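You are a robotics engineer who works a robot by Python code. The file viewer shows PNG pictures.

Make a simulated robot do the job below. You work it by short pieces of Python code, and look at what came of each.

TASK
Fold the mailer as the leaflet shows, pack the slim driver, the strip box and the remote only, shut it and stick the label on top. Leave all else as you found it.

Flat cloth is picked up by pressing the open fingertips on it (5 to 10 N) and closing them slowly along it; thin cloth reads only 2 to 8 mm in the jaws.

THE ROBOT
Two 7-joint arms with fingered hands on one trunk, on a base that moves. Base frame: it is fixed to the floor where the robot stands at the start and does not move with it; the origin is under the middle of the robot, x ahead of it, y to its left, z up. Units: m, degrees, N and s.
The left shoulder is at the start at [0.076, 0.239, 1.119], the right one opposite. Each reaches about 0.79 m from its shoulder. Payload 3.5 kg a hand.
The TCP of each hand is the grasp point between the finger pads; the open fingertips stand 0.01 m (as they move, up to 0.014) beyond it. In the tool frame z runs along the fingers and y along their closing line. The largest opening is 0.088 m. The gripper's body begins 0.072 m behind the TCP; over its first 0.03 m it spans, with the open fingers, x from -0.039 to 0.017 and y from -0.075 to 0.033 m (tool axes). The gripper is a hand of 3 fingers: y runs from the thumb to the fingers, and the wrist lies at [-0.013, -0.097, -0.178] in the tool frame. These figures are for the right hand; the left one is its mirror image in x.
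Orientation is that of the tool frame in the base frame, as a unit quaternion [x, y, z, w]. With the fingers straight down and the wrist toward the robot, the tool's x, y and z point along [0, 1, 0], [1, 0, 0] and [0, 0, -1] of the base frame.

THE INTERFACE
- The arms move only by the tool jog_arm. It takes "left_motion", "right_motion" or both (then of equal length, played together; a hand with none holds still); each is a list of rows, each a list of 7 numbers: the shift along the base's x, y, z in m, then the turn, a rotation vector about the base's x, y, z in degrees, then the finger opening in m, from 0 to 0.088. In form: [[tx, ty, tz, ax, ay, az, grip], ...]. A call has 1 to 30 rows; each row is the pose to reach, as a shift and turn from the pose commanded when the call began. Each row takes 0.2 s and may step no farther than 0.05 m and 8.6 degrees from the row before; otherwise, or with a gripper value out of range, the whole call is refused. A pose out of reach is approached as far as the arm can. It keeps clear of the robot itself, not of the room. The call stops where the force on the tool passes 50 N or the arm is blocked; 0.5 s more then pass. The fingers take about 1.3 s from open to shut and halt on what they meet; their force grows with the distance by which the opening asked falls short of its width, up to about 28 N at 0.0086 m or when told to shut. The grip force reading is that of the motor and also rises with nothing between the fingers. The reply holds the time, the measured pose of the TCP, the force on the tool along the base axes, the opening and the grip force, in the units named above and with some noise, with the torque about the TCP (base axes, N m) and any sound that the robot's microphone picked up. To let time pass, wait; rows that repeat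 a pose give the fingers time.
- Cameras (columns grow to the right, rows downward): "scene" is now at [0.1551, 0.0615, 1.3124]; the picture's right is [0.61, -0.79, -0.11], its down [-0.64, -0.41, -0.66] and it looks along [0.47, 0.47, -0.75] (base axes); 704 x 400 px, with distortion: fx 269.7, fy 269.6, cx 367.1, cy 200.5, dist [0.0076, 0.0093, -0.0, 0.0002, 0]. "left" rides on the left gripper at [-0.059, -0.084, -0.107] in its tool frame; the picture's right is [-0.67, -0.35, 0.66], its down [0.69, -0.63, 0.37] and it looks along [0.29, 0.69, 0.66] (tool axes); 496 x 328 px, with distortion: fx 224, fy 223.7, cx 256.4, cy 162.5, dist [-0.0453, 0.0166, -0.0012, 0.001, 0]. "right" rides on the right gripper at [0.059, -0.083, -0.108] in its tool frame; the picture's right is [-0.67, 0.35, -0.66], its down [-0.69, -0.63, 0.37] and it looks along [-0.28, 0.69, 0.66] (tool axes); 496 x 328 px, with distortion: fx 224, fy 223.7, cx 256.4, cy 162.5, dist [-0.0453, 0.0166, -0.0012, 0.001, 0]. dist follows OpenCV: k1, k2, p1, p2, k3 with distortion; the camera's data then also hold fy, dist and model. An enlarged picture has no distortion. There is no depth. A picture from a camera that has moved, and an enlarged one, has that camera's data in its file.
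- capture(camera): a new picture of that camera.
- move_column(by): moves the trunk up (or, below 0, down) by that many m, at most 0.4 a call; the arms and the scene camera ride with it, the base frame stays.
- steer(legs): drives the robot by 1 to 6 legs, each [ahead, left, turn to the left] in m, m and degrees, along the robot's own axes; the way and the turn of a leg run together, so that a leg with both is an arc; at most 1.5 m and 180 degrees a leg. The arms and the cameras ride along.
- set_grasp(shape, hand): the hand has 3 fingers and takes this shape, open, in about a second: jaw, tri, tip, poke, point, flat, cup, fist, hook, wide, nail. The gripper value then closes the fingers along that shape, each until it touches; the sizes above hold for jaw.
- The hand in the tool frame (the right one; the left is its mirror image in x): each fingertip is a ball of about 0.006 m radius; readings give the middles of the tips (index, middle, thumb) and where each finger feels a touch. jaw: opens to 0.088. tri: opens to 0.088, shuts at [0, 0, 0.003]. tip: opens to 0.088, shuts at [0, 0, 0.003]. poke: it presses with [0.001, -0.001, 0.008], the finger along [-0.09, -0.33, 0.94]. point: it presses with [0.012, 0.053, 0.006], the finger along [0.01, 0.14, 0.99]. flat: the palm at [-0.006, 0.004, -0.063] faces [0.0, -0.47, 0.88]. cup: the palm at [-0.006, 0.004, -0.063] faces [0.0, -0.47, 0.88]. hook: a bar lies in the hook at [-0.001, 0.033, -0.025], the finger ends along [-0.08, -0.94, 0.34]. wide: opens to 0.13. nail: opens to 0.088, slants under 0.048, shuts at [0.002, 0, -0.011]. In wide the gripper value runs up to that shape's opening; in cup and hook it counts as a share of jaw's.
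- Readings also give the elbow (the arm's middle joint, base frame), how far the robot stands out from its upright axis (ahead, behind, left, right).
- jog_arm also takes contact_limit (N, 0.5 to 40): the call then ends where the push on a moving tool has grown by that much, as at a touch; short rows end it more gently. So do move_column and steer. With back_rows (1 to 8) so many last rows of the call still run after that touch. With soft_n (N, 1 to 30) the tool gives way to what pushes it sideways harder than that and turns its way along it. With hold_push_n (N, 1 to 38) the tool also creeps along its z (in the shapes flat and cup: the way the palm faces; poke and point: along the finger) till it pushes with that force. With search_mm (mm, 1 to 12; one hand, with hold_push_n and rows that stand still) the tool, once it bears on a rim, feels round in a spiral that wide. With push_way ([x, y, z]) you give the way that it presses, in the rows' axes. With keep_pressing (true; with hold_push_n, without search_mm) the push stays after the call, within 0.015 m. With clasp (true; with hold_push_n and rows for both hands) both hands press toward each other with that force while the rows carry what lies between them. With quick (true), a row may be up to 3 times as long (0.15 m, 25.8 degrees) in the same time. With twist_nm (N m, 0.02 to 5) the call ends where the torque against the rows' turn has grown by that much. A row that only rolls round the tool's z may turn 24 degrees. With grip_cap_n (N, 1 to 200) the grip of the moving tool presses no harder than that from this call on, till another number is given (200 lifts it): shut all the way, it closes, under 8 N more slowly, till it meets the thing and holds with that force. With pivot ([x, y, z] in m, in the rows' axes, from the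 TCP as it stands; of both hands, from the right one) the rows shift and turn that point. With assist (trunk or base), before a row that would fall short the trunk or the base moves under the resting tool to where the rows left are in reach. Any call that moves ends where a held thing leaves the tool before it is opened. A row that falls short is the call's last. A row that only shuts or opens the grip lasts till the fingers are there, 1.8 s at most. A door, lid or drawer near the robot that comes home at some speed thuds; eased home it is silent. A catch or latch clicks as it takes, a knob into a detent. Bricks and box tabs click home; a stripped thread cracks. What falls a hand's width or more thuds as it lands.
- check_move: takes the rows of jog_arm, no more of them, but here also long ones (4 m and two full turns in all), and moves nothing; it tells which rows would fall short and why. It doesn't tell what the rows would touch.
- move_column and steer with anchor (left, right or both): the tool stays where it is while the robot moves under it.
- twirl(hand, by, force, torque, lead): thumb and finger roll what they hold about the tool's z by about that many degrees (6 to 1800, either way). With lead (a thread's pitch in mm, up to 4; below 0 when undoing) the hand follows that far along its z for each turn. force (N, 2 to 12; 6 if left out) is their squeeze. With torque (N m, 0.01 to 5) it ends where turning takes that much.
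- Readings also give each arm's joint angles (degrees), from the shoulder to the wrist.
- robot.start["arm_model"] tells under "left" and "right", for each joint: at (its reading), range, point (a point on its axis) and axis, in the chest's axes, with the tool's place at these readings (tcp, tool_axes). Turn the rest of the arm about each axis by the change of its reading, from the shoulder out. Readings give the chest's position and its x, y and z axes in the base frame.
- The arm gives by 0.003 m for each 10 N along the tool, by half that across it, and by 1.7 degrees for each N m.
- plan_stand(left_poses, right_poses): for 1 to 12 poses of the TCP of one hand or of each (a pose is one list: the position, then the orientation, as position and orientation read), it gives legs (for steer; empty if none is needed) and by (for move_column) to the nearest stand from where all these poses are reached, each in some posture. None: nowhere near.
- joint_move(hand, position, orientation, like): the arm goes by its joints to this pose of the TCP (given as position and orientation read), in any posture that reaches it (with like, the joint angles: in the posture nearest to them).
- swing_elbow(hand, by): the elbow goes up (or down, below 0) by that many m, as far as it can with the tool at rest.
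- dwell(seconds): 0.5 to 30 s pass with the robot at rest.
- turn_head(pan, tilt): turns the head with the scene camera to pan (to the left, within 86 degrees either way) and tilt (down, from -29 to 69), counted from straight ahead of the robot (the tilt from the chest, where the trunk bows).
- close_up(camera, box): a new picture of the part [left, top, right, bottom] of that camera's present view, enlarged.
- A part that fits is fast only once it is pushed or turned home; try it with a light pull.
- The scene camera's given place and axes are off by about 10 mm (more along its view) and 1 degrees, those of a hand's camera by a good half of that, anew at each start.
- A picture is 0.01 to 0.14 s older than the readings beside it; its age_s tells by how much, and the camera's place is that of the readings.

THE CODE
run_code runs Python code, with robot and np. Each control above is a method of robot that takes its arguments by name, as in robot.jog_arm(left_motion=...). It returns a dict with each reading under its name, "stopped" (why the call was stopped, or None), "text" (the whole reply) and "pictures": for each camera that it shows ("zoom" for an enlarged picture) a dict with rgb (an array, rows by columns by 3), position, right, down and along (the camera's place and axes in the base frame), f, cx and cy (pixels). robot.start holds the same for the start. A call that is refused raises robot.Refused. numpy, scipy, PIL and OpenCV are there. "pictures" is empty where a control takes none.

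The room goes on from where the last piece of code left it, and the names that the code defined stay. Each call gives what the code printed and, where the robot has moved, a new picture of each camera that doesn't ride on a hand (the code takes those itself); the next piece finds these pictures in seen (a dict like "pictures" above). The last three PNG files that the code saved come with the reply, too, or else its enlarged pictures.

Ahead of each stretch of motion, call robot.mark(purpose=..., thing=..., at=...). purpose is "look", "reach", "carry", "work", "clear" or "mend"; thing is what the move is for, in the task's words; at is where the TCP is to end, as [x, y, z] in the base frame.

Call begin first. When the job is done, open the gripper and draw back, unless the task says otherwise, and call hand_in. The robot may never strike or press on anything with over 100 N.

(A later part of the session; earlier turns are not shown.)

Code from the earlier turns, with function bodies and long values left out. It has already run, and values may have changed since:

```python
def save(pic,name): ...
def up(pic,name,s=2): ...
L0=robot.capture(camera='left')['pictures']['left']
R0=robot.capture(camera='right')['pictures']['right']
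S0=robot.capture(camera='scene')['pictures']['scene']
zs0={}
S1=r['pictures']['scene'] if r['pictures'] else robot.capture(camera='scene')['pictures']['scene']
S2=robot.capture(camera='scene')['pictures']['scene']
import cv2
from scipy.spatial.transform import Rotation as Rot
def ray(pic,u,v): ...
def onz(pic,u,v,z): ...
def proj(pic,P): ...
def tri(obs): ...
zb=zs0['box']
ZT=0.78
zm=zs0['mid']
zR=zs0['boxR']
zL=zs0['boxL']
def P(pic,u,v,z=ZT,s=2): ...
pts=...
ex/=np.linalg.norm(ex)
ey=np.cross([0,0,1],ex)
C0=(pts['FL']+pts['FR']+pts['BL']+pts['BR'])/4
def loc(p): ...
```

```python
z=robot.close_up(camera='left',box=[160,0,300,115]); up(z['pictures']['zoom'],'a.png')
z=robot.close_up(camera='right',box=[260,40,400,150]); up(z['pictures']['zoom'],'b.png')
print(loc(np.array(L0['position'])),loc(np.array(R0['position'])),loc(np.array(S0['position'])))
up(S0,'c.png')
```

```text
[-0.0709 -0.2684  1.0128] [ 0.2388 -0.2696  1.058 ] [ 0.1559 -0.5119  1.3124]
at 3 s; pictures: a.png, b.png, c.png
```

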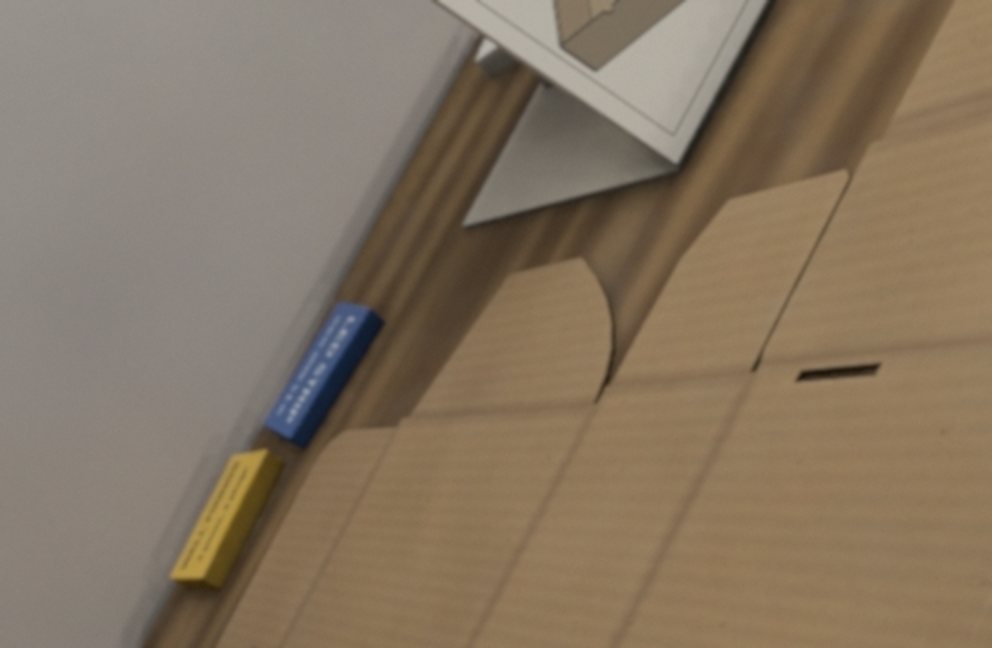

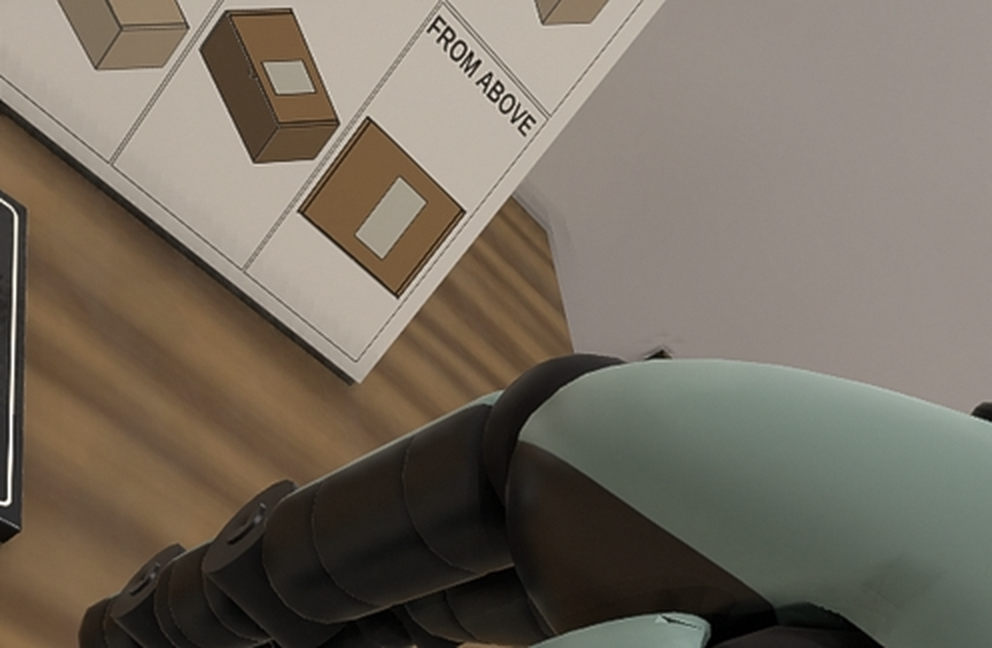

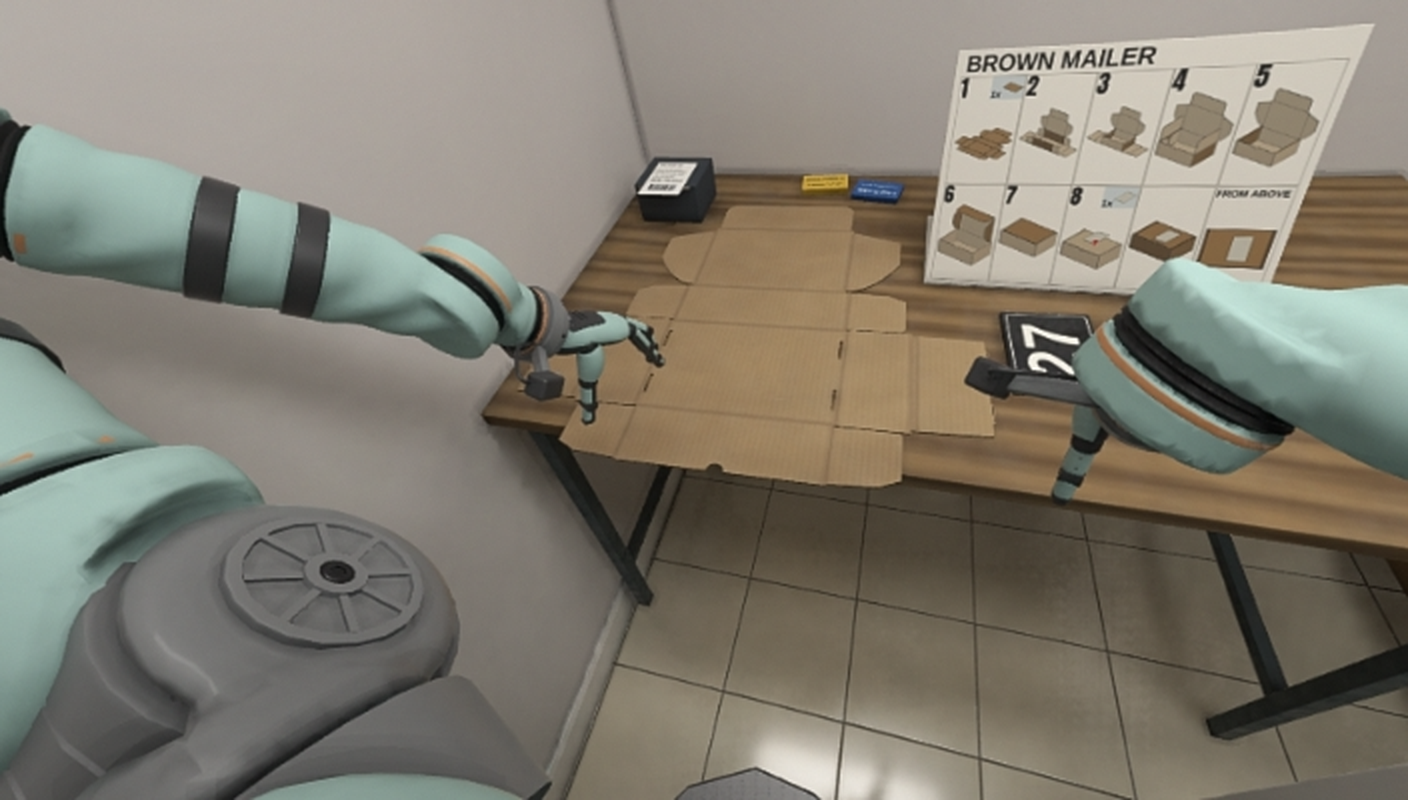

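```python
for u,v in [(652,580),(620,680),(575,780),(684,478),(900,490)]: print('floor',loc(P(S0,u,v,0.0)))
for u,v in [(625,600),(590,680),(545,765)]: print('skirt top .08',loc(P(S0,u,v,0.08)))
for u,v in [(483,413),(560,305),(635,200),(715,176),(930,178),(1400,176)]: print('table',loc(P(S0,u,v)))
for zz in (0.15,0.25,0.35): print('base',P(S0,755,770,zz),P(S0,680,795,zz),P(S0,815,797,zz))
AM=robot.start['arm_model']
def fk(side,q,full=False):
    m=AM[side]; R=np.eye(3); t=np.zeros(3); pts=[];axs=[]
    for i in range(7):
        p=R@np.array(m['point'][i])+t; a=R@np.array(m['axis'][i]); a/=np.linalg.norm(a)
        pts.append(p);axs.append(a)
        Ri=Rot.from_rotvec(a*np.radians(q[i]-m['at'][i])).as_matrix()
        R=Ri@R; t=Ri@(t-p)+p
    tcp=R@np.array(m['tcp'])+t; Rt=R@np.array(m['tool_axes']).T
    return (tcp,Rt,np.array(pts),np.array(axs)) if full else (tcp,Rt)
for s in ('left','right'):
    tcp,Rt,pp,aa=fk(s,[0]*7,True); print(s,tcp,Rt);print(pp);print(aa)
# leaflet top corners: find on its plane
print(robot.plan_stand.__doc__)
```

```text
floor [-0.3122 -0.0317  0.    ]
floor [-0.311  -0.2695  0.    ]
floor [-0.337  -0.4645  0.    ]
floor [-0.3155  0.2799  0.    ]
floor [0.2924 0.3314 0.    ]
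skirt top .08 [-0.3324 -0.1187  0.08  ]
skirt top .08 [-0.3477 -0.2967  0.08  ]
skirt top .08 [-0.3769 -0.457   0.08  ]
table [-0.3457 -0.1292  0.78  ]
table [-0.3368  0.1067  0.78  ]
table [-0.3232  0.4446  0.78  ]
table [-0.1784  0.5457  0.78  ]
table [0.2507 0.5377 0.78  ]
table [0.9416 0.5246 0.78  ]
base [0.2158 0.2197 0.15  ] [0.1066 0.3042 0.15  ] [0.2477 0.1145 0.15  ]
base [0.2105 0.2061 0.25  ] [0.1107 0.2834 0.25  ] [0.2397 0.1099 0.25  ]
base [0.2053 0.1925 0.35  ] [0.1149 0.2625 0.35  ] [0.2317 0.1053 0.35  ]
left [ 0.0092  0.2271 -0.7862] [[-0.0002  0.8003 -0.5996]
 [ 1.      0.001   0.001 ]
 [ 0.0014 -0.5996 -0.8003]]
[[ 0.0367  0.1713  0.0011]
 [ 0.0367  0.2386  0.0012]
 [ 0.0369  0.2388 -0.0891]
 [ 0.0664  0.2391 -0.2998]
 [ 0.0378  0.2392 -0.3913]
 [ 0.0383  0.2395 -0.5858]
 [ 0.0384  0.2396 -0.6408]]
[[ 0.0011 -0.9549 -0.297 ]
 [ 1.      0.0003  0.0028]
 [-0.0027 -0.0015  1.    ]
 [ 0.0003 -1.     -0.0015]
 [-0.0028 -0.0014  1.    ]
 [-0.0012 -0.8666  0.499 ]
 [-0.0027 -0.0014  1.    ]]
right [ 0.0095 -0.2282 -0.787 ] [[-0.0002  0.8003 -0.5996]
 [ 1.      0.0011  0.0013]
 [ 0.0017 -0.5996 -0.8003]]
[[ 0.0368 -0.1748  0.0005]
 [ 0.0369 -0.2422  0.0004]
 [ 0.0372 -0.242  -0.0899]
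 [ 0.0666 -0.2416 -0.3006]
 [ 0.0379 -0.2415 -0.3922]
 [ 0.0385 -0.2412 -0.5866]
 [ 0.0387 -0.2411 -0.6415]]
[[-0.0006 -0.9558  0.294 ]
 [-1.     -0.0002 -0.0027]
 [ 0.0028  0.0016 -1.    ]
 [ 0.0002 -1.     -0.0016]
 [ 0.0028  0.0017 -1.    ]
 [ 0.0015 -0.8651 -0.5016]
 [ 0.0028  0.0017 -1.    ]]
None
at 3 s; pictures: none, as the robot has not moved
```

```python
from scipy.optimize import least_squares
EX=np.array([ex[0],ex[1],0]);EY=np.array([-ex[1],ex[0],0]);EZ=np.array([0,0,1.])
RM=np.stack([EX,EY,EZ],1); OM=np.array([C0[0],C0[1],0])
def M2B(p): return RM@np.asarray(p,float)+OM
def B2M(p): return RM.T@(np.asarray(p,float)-OM)
R_dn=np.array([[-1,0,0],[0,1,0],[0,0,-1.]])
def ori(yaw=0,pitch=0,roll=0):
    # in M frame; yaw CCW from +Y; pitch>0 tips z toward tool y; roll>0 tips z toward the hand's left(+x tool)
    return (Rot.from_euler('z',yaw,degrees=True)*Rot.from_euler('y',roll,degrees=True)*Rot.from_euler('x',pitch,degrees=True)).as_matrix()@R_dn
def chestM(Xr,Yr,hd,h,bow=10,fw=0.024):
    Rz=Rot.from_euler('z',90+hd,degrees=True).as_matrix()
    return np.array([Xr,Yr,1.1218+h])+Rz@np.array([fw,0,0]), Rz@Rot.from_euler('y',bow,degrees=True).as_matrix()
def ik(side,pM,RMt,ch,q0,wq=0.002,q2=None):
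    cp,cR=ch; p=cR.T@(np.asarray(pM)-cp); Rt=cR.T@RMt
    rg=np.array(AM[side]['range'])
    def f(q):
        t,R=fk(side,q)
        e=[(t-p)*100,Rot.from_matrix(R@Rt.T).as_rotvec()*20,(q-q0)*wq*0.1]
        if q2 is not None: e.append([(q[1]-q2)*0.01])
        return np.concatenate(e)
    s=least_squares(f,np.clip(q0,rg[:,0]+3.1,rg[:,1]-3.1),bounds=(rg[:,0]+3,rg[:,1]-3))
    t,R,pp,aa=fk(side,s.x,True)
    return s.x,np.linalg.norm(t-p),np.degrees(np.linalg.norm(Rot.from_matrix(R@Rt.T).as_rotvec())),cR@pp[3]+cp,cR@pp[5]+cp
print(ori(0,20,0)[:,2],ori(0,0,20)[:,2],ori(90,0,0)[:,1])
ch=chestM(0.12,-0.50,0,0.10)
def show(side,p,o,ch,q0,q2=None):
    q,e,er,el,wr=ik(side,p,ori(*o),ch,np.array(q0,float),q2=q2)
    print(side,p,o,'q',q.round(0),'err %.3f %.1f'%(e,er),'el',el.round(2),'wr',wr.round(2)); return q
for q0 in ([20,25,0,90,0,60,0],[20,25,0,90,90,60,-90],[20,25,0,90,-90,60,90],[20,25,0,90,-90,-60,90],[20,25,0,90,90,-60,-90]):
    show('left',[-0.06,0.02,0.785],(-20,0,0),ch,q0,20)
    show('right',[0.07,-0.15,0.785],(20,25,0),ch,q0,30)
```

```text
[ 0.      0.342  -0.9397] [-0.342   0.     -0.9397] [-1.  0.  0.]
left [-0.06, 0.02, 0.785] (-20, 0, 0) q [ 23.  20. -15.  93.  41. -73.  23.] err 0.000 0.0 el [-0.2  -0.34  0.94] wr [-0.1  -0.07  0.96]
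right [0.07, -0.15, 0.785] (20, 25, 0) q [ 40.  21. -89. 105.  -7. -91. 117.] err 0.000 0.0 el [ 0.42 -0.27  0.96] wr [ 0.14 -0.3   0.91]
left [-0.06, 0.02, 0.785] (-20, 0, 0) q [  99.   38. -144.   94.  161.   34.  -39.] err 0.001 1.2 el [-0.19 -0.12  1.23] wr [-0.11 -0.07  0.96]
right [0.07, -0.15, 0.785] (20, 25, 0) q [  40.   21.  -90.  105.  119.   91. -116.] err 0.000 0.0 el [ 0.42 -0.27  0.96] wr [ 0.14 -0.3   0.91]
left [-0.06, 0.02, 0.785] (-20, 0, 0) q [  27.   32.  -25.   90. -161.   64.  169.] err 0.007 5.9 el [-0.25 -0.31  0.97] wr [-0.13 -0.05  0.96]
right [0.07, -0.15, 0.785] (20, 25, 0) q [ -26.  -20.  -27.  101. -161.   14.  124.] err 0.012 7.9 el [ 0.24 -0.57  0.97] wr [ 0.16 -0.31  0.88]
left [-0.06, 0.02, 0.785] (-20, 0, 0) q [ 23.  20. -15.  93.  41. -73.  23.] err 0.000 0.0 el [-0.2  -0.34  0.94] wr [-0.1  -0.07  0.96]
right [0.07, -0.15, 0.785] (20, 25, 0) q [ 40.  21. -89. 105.  -7. -91. 118.] err 0.000 0.0 el [ 0.42 -0.27  0.96] wr [ 0.14 -0.3   0.91]
left [-0.06, 0.02, 0.785] (-20, 0, 0) q [ 23.  20. -15.  93.  41. -73.  23.] err 0.000 0.0 el [-0.2  -0.34  0.94] wr [-0.1  -0.07  0.96]
right [0.07, -0.15, 0.785] (20, 25, 0) q [ 40.  21. -89. 105.  -7. -91. 117.] err 0.000 0.0 el [ 0.42 -0.27  0.96] wr [ 0.14 -0.3   0.91]
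at 3 s; pictures: none, as the robot has not moved
```

```python
def ikc(side,pM,RMt,ch,q0,w=1.0,elx=None):
    # prefers mid-range joints
    cp,cR=ch; p=cR.T@(np.asarray(pM)-cp); Rt=cR.T@RMt
    rg=np.array(AM[side]['range']); mid=rg.mean(1); half=(rg[:,1]-rg[:,0])/2
    def f(q):
        t,R,pp,aa=fk(side,q,True)
        e=[(t-p)*200,Rot.from_matrix(R@Rt.T).as_rotvec()*40,w*0.3*((q-mid)/half)**3,[0.002*(q[1]-25)]]
        if elx is not None: e.append([20*max(0,elx-(cR@pp[3]+cp)[0])])
        return np.concatenate(e)
    s=least_squares(f,np.clip(q0,rg[:,0]+3.1,rg[:,1]-3.1),bounds=(rg[:,0]+3,rg[:,1]-3))
    t,R,pp,aa=fk(side,s.x,True)
    return s.x,np.linalg.norm(t-p),np.degrees(np.linalg.norm(Rot.from_matrix(R@Rt.T).as_rotvec())),cR@pp[3]+cp,cR@pp[5]+cp
def chain(side,poses,ch,q0):
    q=np.array(q0,float)
    for p,o in poses:
        q,e,er,el,wr=ikc(side,p,ori(*o),ch,q,elx=-0.26 if side=='left' else None)
        print(side[0],p,o,'q',q.round(0),'err %.3f %.1f'%(e,er),'el',el.round(2),'wr',wr.round(2))
RP=[([0.07,-0.15,0.785],(20,25,0)),([0.07,-0.05,0.85],(20,-10,0)),([0.17,0.21,0.785],(30,15,0)),([0.15,0.05,0.89],(30,15,0)),([0.2,-0.12,0.84],(45,0,0)),([0.3,-0.04,0.785],(90,15,0)),([0.13,-0.0,0.96],(90,0,0)),([0.13,0,0.81],(90,0,0))]
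LP=[([-0.06,0.02,0.785],(-20,0,0)),([-0.06,0.02,0.785],(-20,-25,0)),([0.0,0.0,0.785],(-60,-20,0)),([-0.17,0.0,0.785],(-90,10,0)),([0.0,0,0.96],(-90,0,0)),([0.0,0,0.81],(-90,0,0))]
for h in (0.05,0.12):
    ch=chestM(0.12,-0.48,0,h); print('h',h)
    chain('right',RP,ch,[40,21,-89,105,-7,-91,117]); print()
    chain('right',RP,ch,[40,21,-90,105,119,91,-116]); print()
    chain('right',RP,ch,[108,34,-87,106,-148,97,-108]); print()
    chain('left',LP,ch,[23,20,-15,93,41,-73,23]); print()
```

```text
r 0.000 0.0 el [ 0.41 -0.39  0.87] wr [ 0.14 -0.3   0.91]
r [0.07, -0.05, 0.85] (20, -10, 0) q [ 74.  25. -75. 103.  70. -97. 104.] err 0.000 0.0 el [ 0.39 -0.12  1.06] wr [ 0.1  -0.11  1.04]
r [0.17, 0.21, 0.785] (30, 15, 0) q [ 66.  21. -59.  47.  57. -27.  21.] err 0.000 0.0 el [ 0.39 -0.14  1.02] wr [0.25 0.1  0.93]
r [0.15, 0.05, 0.89] (30, 15, 0) q [ 46.  31. -42. 109.  42. -76.  56.] err 0.000 0.0 el [ 0.47 -0.21  0.96] wr [ 0.23 -0.06  1.04]
r [0.2, -0.12, 0.84] (45, 0, 0) q [ 22.  34. -37. 133.  57. -96.  44.] err 0.000 0.0 el [ 0.51 -0.32  0.92] wr [ 0.28 -0.18  1.02]
r [0.3, -0.04, 0.785] (90, 15, 0) q [ 25.  35. -14.  90. 115. -94. -46.] err 0.000 0.0 el [ 0.52 -0.3   0.93] wr [ 0.44 -0.03  0.93]
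r [0.13, -0.0, 0.96] (90, 0, 0) q [ 68.  36. -45.  97. 110. -88.  -1.] err 0.000 0.0 el [ 0.46 -0.14  1.06] wr [0.23 0.01 1.14]
r [0.13, 0, 0.81] (90, 0, 0) q [ 53.  28. -48.  85.  95. -77. -20.] err 0.000 0.0 el [ 0.44 -0.18  0.98] wr [0.23 0.01 0.99]

r [0.07, -0.15, 0.785] (20, 25, 0) q [  36.   21.  -85.  116.  116.   99. -130.] err 0.000 0.0 el [ 0.42 -0.27  0.9 ] wr [ 0.14 -0.3   0.91]
r [0.07, -0.05, 0.85] (20, -10, 0) q [  52.   12.  -51.  103.  161.  118. -169.] err 0.000 0.3 el [ 0.36 -0.19  0.95] wr [ 0.1  -0.11  1.04]
r [0.17, 0.21, 0.785] (30, 15, 0) q [  51.    2.  -20.   53.  161.   40. -169.] err 0.015 16.1 el [ 0.32 -0.2   0.95] wr [0.19 0.06 0.91]
r [0.15, 0.05, 0.89] (30, 15, 0) q [  40.   23.  -40.  111.  161.   84. -169.] err 0.010 8.0 el [ 0.44 -0.23  0.93] wr [ 0.21 -0.09  1.03]
r [0.2, -0.12, 0.84] (45, 0, 0) q [  33.   42.  -58.  137.  161.   96. -169.] err 0.016 10.3 el [ 0.53 -0.28  0.95] wr [ 0.25 -0.22  1.01]
r [0.3, -0.04, 0.785] (90, 15, 0) q [ 25.  35. -14.  90. 115. -94. -46.] err 0.000 0.0 el [ 0.52 -0.3   0.93] wr [ 0.44 -0.03  0.93]
r [0.13, -0.0, 0.96] (90, 0, 0) q [ 68.  36. -45.  97. 110. -88.  -1.] err 0.000 0.0 el [ 0.46 -0.14  1.06] wr [0.23 0.01 1.14]
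r [0.13, 0, 0.81] (90, 0, 0) q [ 53.  28. -48.  85.  95. -77. -20.] err 0.000 0.0 el [ 0.44 -0.18  0.98] wr [0.23 0.01 0.99]

r [0.07, -0.15, 0.785] (20, 25, 0) q [ 127.  -20. -133.  112. -161.   86.  -36.] err 0.017 12.4 el [ 0.13 -0.2   1.22] wr [ 0.1  -0.28  0.94]
r [0.07, -0.05, 0.85] (20, -10, 0) q [ 109.   22. -112.  103. -139.   60.  -94.] err 0.000 0.0 el [ 0.33 -0.1   1.22] wr [ 0.1  -0.11  1.04]
r [0.17, 0.21, 0.785] (30, 15, 0) q [  81.   24.  -99.   47. -134.   11. -129.] err 0.000 0.0 el [ 0.38 -0.11  1.08] wr [0.25 0.1  0.93]
r [0.15, 0.05, 0.89] (30, 15, 0) q [  80.   49.  -83.  107. -161.   53. -125.] err 0.007 5.5 el [ 0.5  -0.13  1.13] wr [ 0.24 -0.04  1.05]
r [0.2, -0.12, 0.84] (45, 0, 0) q [  58.   58.  -74.  132. -161.   65. -149.] err 0.007 4.4 el [ 0.56 -0.2   1.07] wr [ 0.28 -0.16  1.02]
r [0.3, -0.04, 0.785] (90, 15, 0) q [  91.   57. -130.   91. -145.  -40. -132.] err 0.000 0.0 el [ 0.53 -0.15  1.18] wr [ 0.44 -0.03  0.93]
r [0.13, -0.0, 0.96] (90, 0, 0) q [ 133.   31. -142.   96. -140.  -32.  -98.] err 0.000 0.0 el [ 0.35 -0.14  1.35] wr [0.23 0.01 1.14]
r [0.13, 0, 0.81] (90, 0, 0) q [ 111.   24. -139.   85. -136.  -23. -116.] err 0.000 0.0 el [ 0.35 -0.1   1.23] wr [0.23 0.01 0.99]

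l [-0.06, 0.02, 0.785] (-20, 0, 0) q [ 25.  33. -24. 106.  49. -80.  40.] err 0.000 0.0 el [-0.26 -0.31  0.92] wr [-0.11 -0.07  0.96]
l [-0.06, 0.02, 0.785] (-20, -25, 0) q [ 47.  39. -42.  90.  78. -99.  55.] err 0.000 0.0 el [-0.26 -0.21  0.99] wr [-0.08  0.01  0.99]
l [0.0, 0.0, 0.785] (-60, -20, 0) q [ 54.  40. -55.  93.  84. -84.  20.] err 0.000 0.0 el [-0.25 -0.19  1.01] wr [-0.03 -0.    0.99]
l [-0.17, 0.0, 0.785] (-90, 10, 0) q [  31.   31.    5.   72.  117. -120.  -47.] err 0.000 0.0 el [-0.26 -0.27  0.94] wr [-0.3   0.01  0.94]
l [0.0, 0, 0.96] (-90, 0, 0) q [  51.   39.  -22.  101.  119. -111.   -3.] err 0.000 0.0 el [-0.26 -0.19  1.01] wr [-0.1   0.01  1.14]
l [0.0, 0, 0.81] (-90, 0, 0) q [ 42.  37. -33.  90. 103. -88. -28.] err 0.000 0.0 el [-0.26 -0.22  0.97] wr [-0.1   0.01  0.99]

h 0.12
r [0.07, -0.15, 0.785] (20, 25, 0) q [ 11.  14. -66. 102. -32. -65.  87.] err 0.000 0.0 el [ 0.41 -0.4   0.94] wr [ 0.14 -0.3   0.91]
r [0.07, -0.05, 0.85] (20, -10, 0) q [ 61.  19. -71.  95.  56. -94.  94.] err 0.000 0.0 el [ 0.39 -0.16  1.06] wr [ 0.1  -0.11  1.04]
r [0.17, 0.21, 0.785] (30, 15, 0) q [ 68.   5. -57.  11. 111. -14. -47.] err 0.005 0.5 el [ 0.3  -0.15  1.08] wr [0.25 0.09 0.93]
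r [0.15, 0.05, 0.89] (30, 15, 0) q [ 41.  29. -46. 101.  32. -63.  52.] err 0.000 0.0 el [ 0.46 -0.23  1.01] wr [ 0.23 -0.06  1.04]
r [0.2, -0.12, 0.84] (45, 0, 0) q [ 15.  31. -39. 123.  45. -80.  32.] err 0.000 0.0 el [ 0.5  -0.36  0.97] wr [ 0.28 -0.18  1.02]
r [0.3, -0.04, 0.785] (90, 15, 0) q [ 24.  28. -13.  77. 109. -93. -59.] err 0.000 0.0 el [ 0.48 -0.31  0.98] wr [ 0.44 -0.03  0.93]
r [0.13, -0.0, 0.96] (90, 0, 0) q [ 60.  33. -46.  93. 102. -84.  -9.] err 0.000 0.0 el [ 0.45 -0.16  1.09] wr [0.23 0.01 1.14]
r [0.13, 0, 0.81] (90, 0, 0) q [ 50.  23. -49.  74.  92. -70. -32.] err 0.000 0.0 el [ 0.42 -0.19  1.03] wr [0.23 0.01 0.99]

r [0.07, -0.15, 0.785] (20, 25, 0) q [  26.   18.  -81.  102.  113.   80. -120.] err 0.000 0.0 el [ 0.42 -0.32  0.95] wr [ 0.14 -0.3   0.91]
r [0.07, -0.05, 0.85] (20, -10, 0) q [  44.   10.  -52.   95.  161.  104. -166.] err 0.000 0.0 el [ 0.36 -0.23  0.99] wr [ 0.1  -0.11  1.04]
r [0.17, 0.21, 0.785] (30, 15, 0) q [ 68.   5. -57.  11. 111. -14. -47.] err 0.005 0.5 el [ 0.3  -0.15  1.08] wr [0.25 0.09 0.93]
r [0.15, 0.05, 0.89] (30, 15, 0) q [ 41.  29. -46. 101.  32. -63.  52.] err 0.000 0.0 el [ 0.46 -0.23  1.01] wr [ 0.23 -0.06  1.04]
r [0.2, -0.12, 0.84] (45, 0, 0) q [ 15.  31. -39. 123.  45. -80.  32.] err 0.000 0.0 el [ 0.5  -0.36  0.97] wr [ 0.28 -0.18  1.02]
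r [0.3, -0.04, 0.785] (90, 15, 0) q [ 24.  28. -13.  77. 109. -93. -59.] err 0.000 0.0 el [ 0.48 -0.31  0.98] wr [ 0.44 -0.03  0.93]
r [0.13, -0.0, 0.96] (90, 0, 0) q [ 60.  33. -46.  93. 102. -84.  -9.] err 0.000 0.0 el [ 0.45 -0.16  1.09] wr [0.23 0.01 1.14]
r [0.13, 0, 0.81] (90, 0, 0) q [ 50.  23. -49.  74.  92. -70. -32.] err 0.000 0.0 el [ 0.42 -0.19  1.03] wr [0.23 0.01 0.99]

r [0.07, -0.15, 0.785] (20, 25, 0) q [ 112.  -20. -139.   99. -161.   82.  -43.] err 0.022 17.5 el [ 0.15 -0.18  1.22] wr [ 0.08 -0.26  0.96]
r [0.07, -0.05, 0.85] (20, -10, 0) q [ 100.   17. -115.   95. -146.   58.  -91.] err 0.000 0.0 el [ 0.32 -0.1   1.23] wr [ 0.1  -0.11  1.04]
r [0.17, 0.21, 0.785] (30, 15, 0) q [  75.    5. -127.   11. -144.  -11.  -83.] err 0.005 0.5 el [ 0.3  -0.15  1.09] wr [0.25 0.09 0.93]
r [0.15, 0.05, 0.89] (30, 15, 0) q [  61.   42.  -68.   97. -161.   48. -143.] err 0.010 8.2 el [ 0.49 -0.17  1.11] wr [ 0.25 -0.03  1.05]
r [0.2, -0.12, 0.84] (45, 0, 0) q [  40.   51.  -64.  120. -161.   59. -164.] err 0.009 6.7 el [ 0.56 -0.25  1.07] wr [ 0.29 -0.15  1.02]
r [0.3, -0.04, 0.785] (90, 15, 0) q [  80.   50. -127.   78. -143.  -43. -135.] err 0.000 0.0 el [ 0.51 -0.15  1.18] wr [ 0.44 -0.03  0.93]
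r [0.13, -0.0, 0.96] (90, 0, 0) q [ 123.   28. -141.   93. -137.  -26. -108.] err 0.000 0.0 el [ 0.35 -0.11  1.37] wr [0.23 0.01 1.14]
r [0.13, 0, 0.81] (90, 0, 0) q [ 100.   20. -138.   73. -137.  -23. -119.] err 0.000 0.0 el [ 0.34 -0.1   1.23] wr [0.23 0.01 0.99]

l [-0.06, 0.02, 0.785] (-20, 0, 0) q [ 24.  32. -30.  95.  41. -64.  35.] err 0.000 0.0 el [-0.25 -0.31  0.99] wr [-0.11 -0.07  0.96]
l [-0.06, 0.02, 0.785] (-20, -25, 0) q [ 47.  37. -50.  79.  71. -83.  47.] err 0.000 0.0 el [-0.25 -0.21  1.05] wr [-0.08  0.01  0.99]
l [0.0, 0.0, 0.785] (-60, -20, 0) q [ 47.  33. -53.  82.  75. -78.  10.] err 0.000 0.0 el [-0.23 -0.21  1.04] wr [-0.03 -0.    0.99]
l [-0.17, 0.0, 0.785] (-90, 10, 0) q [  33.   31.   -1.   57.  111. -108.  -66.] err 0.000 0.0 el [-0.25 -0.26  1.01] wr [-0.3   0.01  0.94]
l [0.0, 0, 0.96] (-90, 0, 0) q [  46.   38.  -26.   98.  110. -102.  -14.] err 0.000 0.0 el [-0.26 -0.21  1.06] wr [-0.1   0.01  1.14]
l [0.0, 0, 0.81] (-90, 0, 0) q [ 38.  30. -32.  79.  97. -84. -40.] err 0.000 0.0 el [-0.23 -0.24  1.01] wr [-0.1   0.01  0.99]
at 3 s; pictures: none, as the robot has not moved
```

```python
H=0.08
chS=chestM(0.12,-0.49,0,H)
r0=B2M([0,0,0]); hd0=-np.degrees(np.arctan2(EY[1],EY[0]))
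ch0=chestM(r0[0],r0[1],hd0,H)
qL,*e=ikc('left',[-0.06,0.0,0.90],ori(-25,-5,0),chS,np.array([25,33,-24,106,49,-80,40.]),elx=-0.24);print(qL.round(0),e)
qR,*e=ikc('right',[0.10,-0.16,0.90],ori(25,15,0),chS,np.array([22,21,-60,110,0,-80,80.]));print(qR.round(0),e)
def pathcheck(side,qa,qb,ch,n=9):
    cp,cR=ch
    for s in np.linspace(0,1,n):
        t,R,pp,aa=fk(side,qa+(qb-qa)*s,True)
        print(round(s,2),'tcp',(cR@t+cp).round(2),'wr',(cR@pp[5]+cp).round(2),'el',(cR@pp[3]+cp).round(2))
pathcheck('right',np.array(AM['right']['at']),qR,ch0)
pathcheck('left',np.array(AM['left']['at']),qL,ch0)
```

```text
[  30.   28.  -13.  114.   68. -110.   44.] [np.float64(2.8710218725240752e-06), np.float64(0.0004310746598932353), array([-0.2401, -0.286 ,  0.9551]), array([-0.1057, -0.0681,  1.0855])]
[  16.   13.  -56.  134.   13. -102.   66.] [np.float64(1.0398092093371606e-05), np.float64(0.00048826269567041043), array([ 0.3988, -0.3751,  0.8994]), array([ 0.1705, -0.2813,  1.0465])]
0.0 tcp [ 0.33 -0.22  1.03] wr [ 0.3  -0.32  1.21] el [ 0.55 -0.45  1.27]
0.12 tcp [ 0.21 -0.29  0.98] wr [ 0.29 -0.34  1.16] el [ 0.55 -0.45  1.21]
0.25 tcp [ 0.12 -0.35  1.01] wr [ 0.28 -0.36  1.12] el [ 0.55 -0.45  1.15]
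0.38 tcp [ 0.07 -0.37  1.08] wr [ 0.27 -0.39  1.09] el [ 0.55 -0.48  1.09]
0.5 tcp [ 0.09 -0.34  1.14] wr [ 0.27 -0.42  1.08] el [ 0.54 -0.51  1.03]
0.62 tcp [ 0.15 -0.29  1.13] wr [ 0.27 -0.44  1.06] el [ 0.52 -0.54  0.98]
0.75 tcp [ 0.21 -0.27  1.07] wr [ 0.27 -0.47  1.05] el [ 0.5  -0.59  0.94]
0.88 tcp [ 0.25 -0.3   0.98] wr [ 0.27 -0.49  1.05] el [ 0.48 -0.64  0.92]
1.0 tcp [ 0.27 -0.37  0.9 ] wr [ 0.28 -0.51  1.05] el [ 0.45 -0.69  0.9 ]
0.0 tcp [-0.09 -0.17  0.99] wr [-0.14 -0.25  1.17] el [-0.28 -0.42  1.35]
0.12 tcp [-0.04 -0.16  0.96] wr [-0.1  -0.23  1.14] el [-0.28 -0.37  1.31]
0.25 tcp [ 0.   -0.14  0.94] wr [-0.05 -0.22  1.12] el [-0.28 -0.34  1.26]
0.38 tcp [ 0.05 -0.14  0.93] wr [-0.01 -0.21  1.11] el [-0.26 -0.31  1.2 ]
0.5 tcp [ 0.09 -0.13  0.93] wr [ 0.03 -0.21  1.1 ] el [-0.24 -0.29  1.14]
0.62 tcp [ 0.13 -0.13  0.92] wr [ 0.06 -0.21  1.1 ] el [-0.21 -0.29  1.09]
0.75 tcp [ 0.16 -0.14  0.92] wr [ 0.09 -0.21  1.1 ] el [-0.18 -0.3   1.04]
0.88 tcp [ 0.18 -0.14  0.91] wr [ 0.11 -0.2   1.09] el [-0.14 -0.31  0.99]
1.0 tcp [ 0.19 -0.16  0.9 ] wr [ 0.12 -0.2   1.09] el [-0.09 -0.34  0.96]
at 3 s; pictures: none, as the robot has not moved
```

```python
ST={}
def upd(r):
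    global last
    last=r
    for k in r:
        if k not in ('pictures','text'): ST[k]=r[k]
    return r
def poseM(side):
    return B2M(ST[side+'_position']), RM.T@Rot.from_quat(ST[side+'_orientation']).as_matrix()
def ypr(R):
    a=Rot.from_matrix(R@R_dn.T).as_euler('ZYX',degrees=True); return np.array([a[0],a[2],a[1]])
def status(sides=('left','right')):
    print('t',ST['time_s'],'stopped:',last.get('stopped'))
    for s in sides:
        p,R=poseM(s)
        print(s,'p',p.round(4),'ypr',ypr(R).round(1),'F',(RM.T@np.array(ST[s+'_force'])).round(1),'w',ST[s+'_width'],'gf',ST[s+'_gripper_force'],'el',B2M(ST[s+'_elbow']).round(2),'q',np.round(ST[s+'_joint angles']).astype(int))
    for l in last['text'].split('\n'):
        if any(w in l for w in ('touch','sound','click','short','heard','thud')): print('  >',l)
def jm(side,q,ch):
    cp,cR=ch; t,R=fk(side,q)
    return upd(robot.joint_move(hand=side,position=list(M2B(cR@t+cp)),orientation=list(Rot.from_matrix(RM@cR@R).as_quat()),like=list(map(float,q))))
robot.mark(purpose='reach',thing='mailer',at=list(M2B([0.10,-0.16,0.90])))
upd(robot.turn_head(pan=12,tilt=42))
upd(robot.move_column(by=H)); print(ST['chest position'],ST['chest axes'])
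jm('right',qR,ch0); status()
jm('left',qL,ch0); status()
print(ST['stands out'],ST['chest position'])
```

```text
[-0.0021, 0.0016, 1.2027] [[0.9964, -0.0002, -0.0852], [0.0, 1.0, -0.002], [0.0852, 0.002, 0.9964]]
t 9.7 stopped: stopped (right hand): the arm was blocked; the commanded pose is now the measured one
left p [-0.089  -0.168   0.9847] ypr [-25.5  -0.1  -0.4] F [-0.5 -1.   0.5] w 0.0877 gf 0.0 el [-0.29 -0.42  1.35] q [ 24 122 -50 130  62 -24  68]
right p [ 0.2567 -0.227   1.0692] ypr [-70.6 142.1 -81. ] F [ 0.6  0.6 -0.3] w 0.0878 gf 0.1 el [ 0.54 -0.57  1.01] q [ 48  25 -66 117 -26 -52   6]
t 11.7 stopped: stopped (right hand): the arm was blocked (forearm on something outside); the commanded pose is now the measured one
left p [-0.0738 -0.1603  0.9738] ypr [-27.6   0.1   0.2] F [ 0.4 -0.4 -0.5] w 0.0877 gf 0.1 el [-0.3  -0.4   1.32] q [ 23 116 -47 128  63 -29  66]
right p [ 0.2484 -0.2278  1.0794] ypr [-70.6 142.1 -81. ] F [ 0.1  0.6 -0.2] w 0.0878 gf 0.0 el [ 0.53 -0.56  1.01] q [ 49  24 -66 118 -24 -54   4]
[0.469, 0.23, 0.593, 0.36] [-0.0039, 0.0017, 1.2046]
at 12 s; pictures: scene
```

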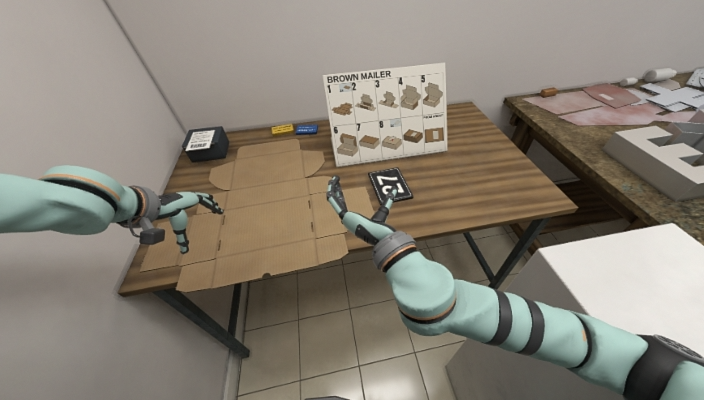

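```python
print(last['text'])
S3=robot.capture(camera='scene')['pictures']['scene']; up(S3,'a.png')
c,e=tri([(S1,661/2,413/2),(S2,0,651/2),(S3,537.5,247.5)]);print(B2M(c),e)
c,e=tri([(S1,661/2,413/2),(S3,537.5,247.5)]);print(B2M(c),e)
print(B2M(S3['position']),B2M(S1['position']),B2M(S2['position']))
for zz in (0.9,0.95,1.0):
    print(zz,B2M(onz(S3,537.5,247.5,zz)),B2M(onz(S3,600,335,zz)),B2M(P(S1,661,413,zz)),B2M(P(S1,980,590,zz)),B2M(P(S2,1192,474,zz)))
print(B2M(onz(S3,447,368,0)),B2M(P(S1,660,735,0)))
```

```text
time_s: 11.7
left_position: [0.3743, 0.4197, 0.9738]
left_orientation: [0.721, 0.693, 0.002, -0.001]
left_force: [-0.2, -0.5, -0.5]
left_moment: [0.01, -0.01, 0.0]
left_width: 0.0877
left_gripper_force: 0.1
left_shape: jaw
left_fingertips: [[-0.0052, 0.0492, 0.002], [0.0086, 0.0503, 0.0034], [0.0001, -0.0498, 0.0005]]
left_joint angles: [23.4, 116.3, -47.1, 128.4, 63.2, -28.6, 65.6]
left_elbow: [0.0611, 0.5176, 1.3232]
right_position: [0.4514, 0.0997, 1.0794]
right_orientation: [-0.006, 0.662, 0.079, 0.745]
right_force: [0.6, 0.2, -0.2]
right_moment: [-0.06, -0.01, 0.02]
right_width: 0.0878
right_gripper_force: 0.0
right_shape: jaw
right_fingertips: [[0.0059, 0.0484, 0.0023], [-0.0087, 0.0496, 0.0026], [0.0005, -0.05, 0.001]]
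right_joint angles: [49.0, 23.6, -66.1, 117.6, -23.9, -54.4, 4.1]
right_elbow: [0.2695, -0.3034, 1.0101]
the right forearm leant on something, up to 32 N
trunk travel left (down, up): [-0.28, 0.174]
robot x, y, heading: [-0.0006, 0.0014, 0.1]
stands out: [0.469, 0.23, 0.593, 0.36]
chest position: [-0.0039, 0.0017, 1.2046]
chest axes: [[0.9965, -0.0001, -0.0833], [-0.0001, 1.0, -0.0018], [0.0833, 0.0017, 0.9965]]
head pan, tilt: [11.9, 42.0]
stops so far: 2
stopped (right hand): the arm was blocked (forearm on something outside); the commanded pose is now the measured one
[ 0.5814 -0.3335  0.9337] [0.0034, 0.0012, 0.0021]
[ 0.561  -0.3459  0.9587] [0.0024, 0.0024]
[ 0.1794 -0.5548  1.4031] [ 0.2654 -0.5544  1.321 ] [ 0.2733 -0.6364  1.3336]
0.9 [ 0.608  -0.3196  0.9   ] [ 0.5935 -0.4966  0.9   ] [ 0.6127 -0.3096  0.9   ] [ 0.5959 -0.6624  0.9   ] [ 0.5745 -1.5476  0.9   ]
0.95 [ 0.5654 -0.343   0.95  ] [ 0.5524 -0.5024  0.95  ] [ 0.5715 -0.3387  0.95  ] [ 0.5567 -0.6496  0.95  ] [ 0.5397 -1.4425  0.95  ]
1.0 [ 0.5228 -0.3664  1.    ] [ 0.5112 -0.5082  1.    ] [ 0.5302 -0.3678  1.    ] [ 0.5174 -0.6368  1.    ] [ 0.505  -1.3375  1.    ]
[ 0.5732 -0.3543  0.    ] [ 0.5601 -0.3541  0.    ]
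at 12 s; pictures: a.png
```

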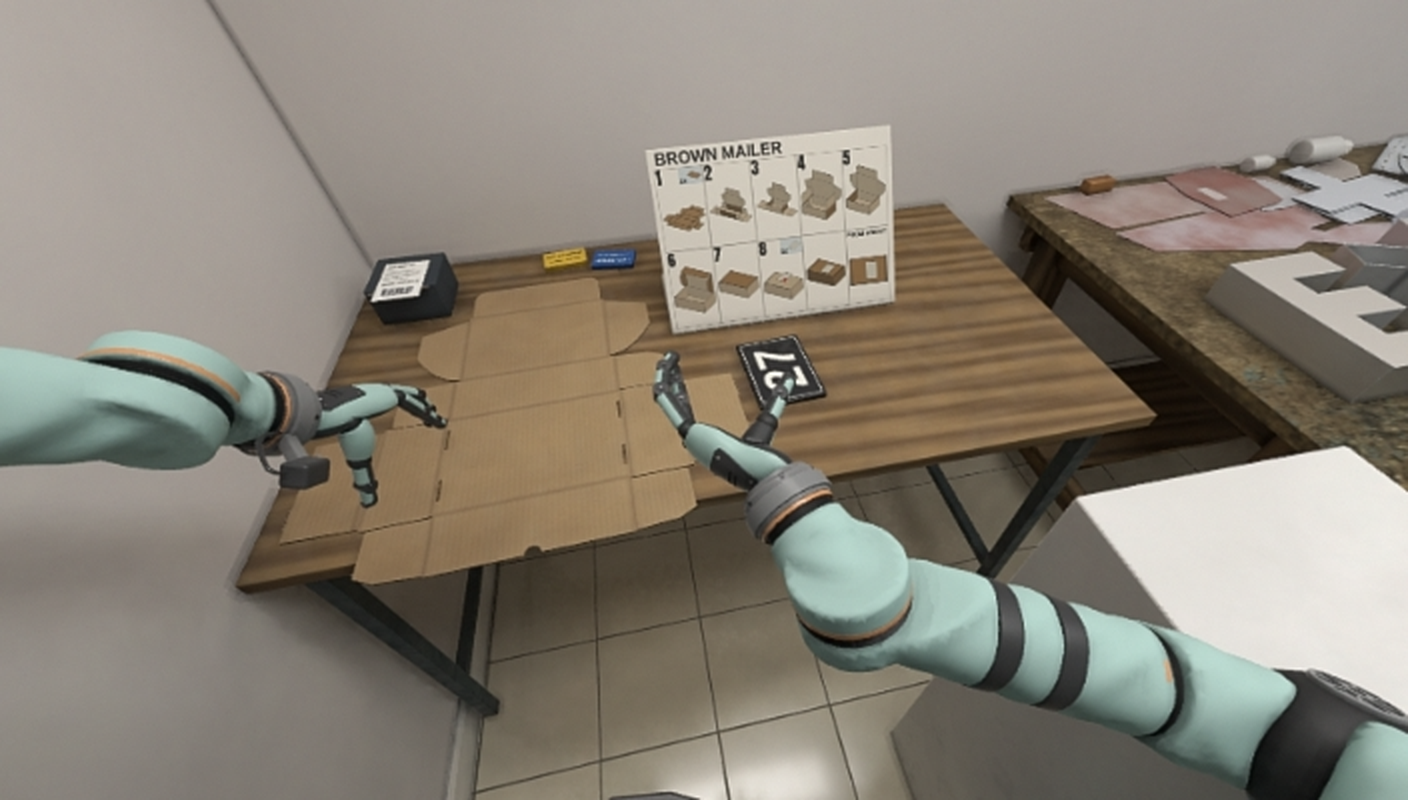

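```python
def chnow(): return B2M(ST['chest position']), RM.T@np.array(ST['chest axes']).T
chN=chnow()
chS=chestM(0.12,-0.47,0,0.083,bow=4.8,fw=-0.003)
qcur=np.array(ST['right_joint angles'])
def clear_counter(p): 
    dx=max(0.555-p[0],0); dz=max(p[2]-0.95,0); dy=max(p[1]+0.34,0); return np.sqrt(dx*dx+dz*dz+dy*dy)
for q2 in (0,5,10):
    qR,e,er,el,wr=ik('right',[0.10,-0.15,0.91],ori(25,15,0),chS,np.array([25,5,-55,125,10,-90,70.]),q2=q2)
    print(q2,qR.round(0),e,er,el,wr)
    cp,cR=chN
    for s in np.linspace(0,1,6):
        t,R,pp,aa=fk('right',qcur+(qR-qcur)*s,True); el=cR@pp[3]+cp
        print('  ',round(s,2),'tcp',(cR@t+cp).round(2),'el',el.round(3),round(clear_counter(el),3))
```

```text
0 [ -0.   0. -47. 132.   8. -94.  44.] 6.934864704210372e-08 2.3985650188388028e-05 [ 0.3406 -0.4423  0.9005] [ 0.1705 -0.2713  1.0566]
   0.0 tcp [ 0.25 -0.23  1.08] el [ 0.533 -0.565  1.011] 0.065
   0.2 tcp [ 0.25 -0.25  1.04] el [ 0.505 -0.596  0.97 ] 0.054
   0.4 tcp [ 0.26 -0.28  1.  ] el [ 0.472 -0.633  0.938] 0.083
   0.6 tcp [ 0.26 -0.31  0.97] el [ 0.436 -0.672  0.915] 0.119
   0.8 tcp [ 0.26 -0.34  0.94] el [ 0.396 -0.711  0.903] 0.159
   1.0 tcp [ 0.26 -0.38  0.91] el [ 0.355 -0.748  0.901] 0.2
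5 [  5.   5. -50. 132.  11. -98.  53.] 4.881456329847914e-08 1.4329645828227017e-05 [ 0.3651 -0.4137  0.9003] [ 0.1705 -0.2713  1.0566]
   0.0 tcp [ 0.25 -0.23  1.08] el [ 0.533 -0.565  1.011] 0.065
   0.2 tcp [ 0.26 -0.25  1.04] el [ 0.51  -0.594  0.975] 0.051
   0.4 tcp [ 0.26 -0.28  1.  ] el [ 0.484 -0.626  0.945] 0.071
   0.6 tcp [ 0.27 -0.31  0.97] el [ 0.455 -0.661  0.923] 0.1
   0.8 tcp [ 0.27 -0.34  0.94] el [ 0.423 -0.697  0.908] 0.132
   1.0 tcp [ 0.26 -0.38  0.91] el [ 0.389 -0.733  0.901] 0.166
10 [  11.   10.  -53.  133.   14. -101.   62.] 2.716105790463763e-08 5.053028433740448e-06 [ 0.3884 -0.3815  0.9052] [ 0.1705 -0.2713  1.0566]
   0.0 tcp [ 0.25 -0.23  1.08] el [ 0.533 -0.565  1.011] 0.065
   0.2 tcp [ 0.26 -0.25  1.04] el [ 0.516 -0.59   0.98 ] 0.049
   0.4 tcp [ 0.27 -0.27  1.  ] el [ 0.496 -0.619  0.953] 0.059
   0.6 tcp [ 0.27 -0.31  0.96] el [ 0.474 -0.649  0.932] 0.081
   0.8 tcp [ 0.27 -0.34  0.93] el [ 0.45  -0.681  0.916] 0.105
   1.0 tcp [ 0.26 -0.38  0.91] el [ 0.424 -0.714  0.905] 0.131
at 12 s; pictures: none, as the robot has not moved
```

```python
robot.mark(purpose='mend',thing='right forearm off the counter',at=list(ST['right_position']))
upd(robot.swing_elbow(hand='right',by=0.05)); status()
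chN=chnow()
qL,e,er,el,wr=ikc('left',[-0.09,-0.02,0.91],ori(-25,0,0),chS,np.array([30,28,-13,114,68,-110,44.]),elx=-0.24);print(qL.round(0),e,er,el,wr)
pathcheck('left',np.array(ST['left_joint angles']),qL,chN)
```

```text
t 12.5 stopped: None
left p [-0.0718 -0.1588  0.9739] ypr [-27.6  -0.    0.2] F [-0.5  0.3  0. ] w 0.0877 gf 0.1 el [-0.3  -0.4   1.32] q [ 23 116 -47 128  63 -29  66]
right p [ 0.2485 -0.2253  1.0782] ypr [-70.2 141.8 -81. ] F [ 0.3 -0.3 -0.2] w 0.0878 gf 0.1 el [ 0.55 -0.53  1.06] q [ 60  28 -76 118 -23 -64  20]
[  18.   26.   -6.  119.   66. -106.   35.] 3.5842856057658803e-06 0.0004270088985974613 [-0.2401 -0.3316  0.9446] [-0.1424 -0.1025  1.0878]
0.0 tcp [-0.07 -0.16  0.98] wr [-0.13 -0.24  1.15] el [-0.3  -0.4   1.32]
0.12 tcp [-0.03 -0.16  0.96] wr [-0.09 -0.24  1.13] el [-0.3  -0.38  1.27]
0.25 tcp [ 0.01 -0.16  0.94] wr [-0.06 -0.23  1.12] el [-0.3  -0.36  1.22]
0.38 tcp [ 0.04 -0.16  0.93] wr [-0.03 -0.23  1.11] el [-0.29 -0.35  1.16]
0.5 tcp [ 0.07 -0.16  0.93] wr [-0.   -0.23  1.1 ] el [-0.27 -0.35  1.11]
0.62 tcp [ 0.1  -0.16  0.93] wr [ 0.02 -0.23  1.1 ] el [-0.24 -0.35  1.06]
0.75 tcp [ 0.12 -0.16  0.92] wr [ 0.04 -0.23  1.1 ] el [-0.21 -0.36  1.01]
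0.88 tcp [ 0.13 -0.17  0.92] wr [ 0.05 -0.23  1.09] el [-0.17 -0.38  0.97]
1.0 tcp [ 0.15 -0.18  0.91] wr [ 0.06 -0.23  1.09] el [-0.12 -0.4   0.94]
at 12 s; pictures: scene
```

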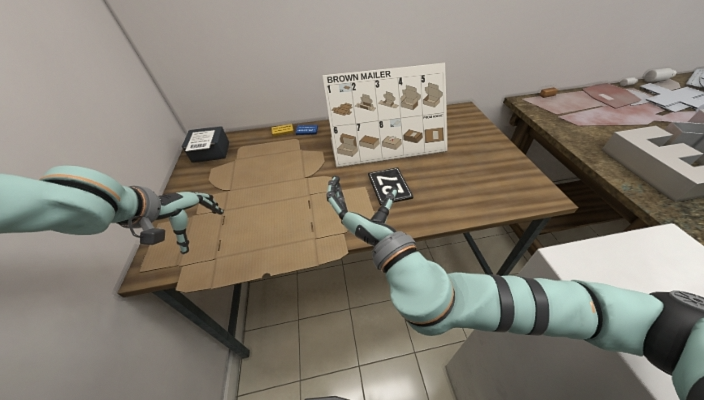

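```python
def onY(pic,u,v,Y,s=2):
    o,d=ray(pic,(u+.5)/s-.5,(v+.5)/s-.5); o=B2M(o); d=RM.T@d; return o+d*(Y-o[1])/d[1]
def onX(pic,u,v,X,s=2):
    o,d=ray(pic,(u+.5)/s-.5,(v+.5)/s-.5); o=B2M(o); d=RM.T@d; return o+d*(X-o[0])/d[0]
def onZ(pic,u,v,Z,s=2): return B2M(P(pic,u,v,Z,s))
for Y in (0.555,0.58):
    print(onY(S0,610,0,Y),onY(S0,650,160,Y),onY(S3,210,0,Y),onY(S3,372,262,Y))
print(onZ(S3,237,583,ZT),onZ(S3,365,300,ZT),onZ(S3,945,204,ZT),onZ(S3,1156,414,ZT),onZ(S3,460,258,ZT))
for u,v in [(497,570),(485,690),(475,790)]: print('floor',onZ(S3,u,v,0))
z=robot.close_up(camera='scene',box=[110,250,300,400]); zw=z['pictures']['zoom']; up(zw,'a.png')
```

```text
[-0.327   0.555   1.0881] [-0.3201  0.555   0.81  ] [-0.3265  0.555   1.2315] [-0.3203  0.555   0.8073]
[-0.3384  0.58    1.0828] [-0.3312  0.58    0.7982] [-0.3379  0.58    1.2276] [-0.3316  0.58    0.7938]
[-0.3464 -0.1252  0.78  ] [-0.3276  0.4625  0.78  ] [0.945  0.5236 0.78  ] [ 0.9207 -0.1654  0.78  ] [-0.1634  0.5754  0.78  ]
floor [-0.3218  0.2752  0.    ]
floor [-0.3298 -0.0346  0.    ]
floor [-0.3339 -0.2316  0.    ]
at 12 s; pictures: a.png
```

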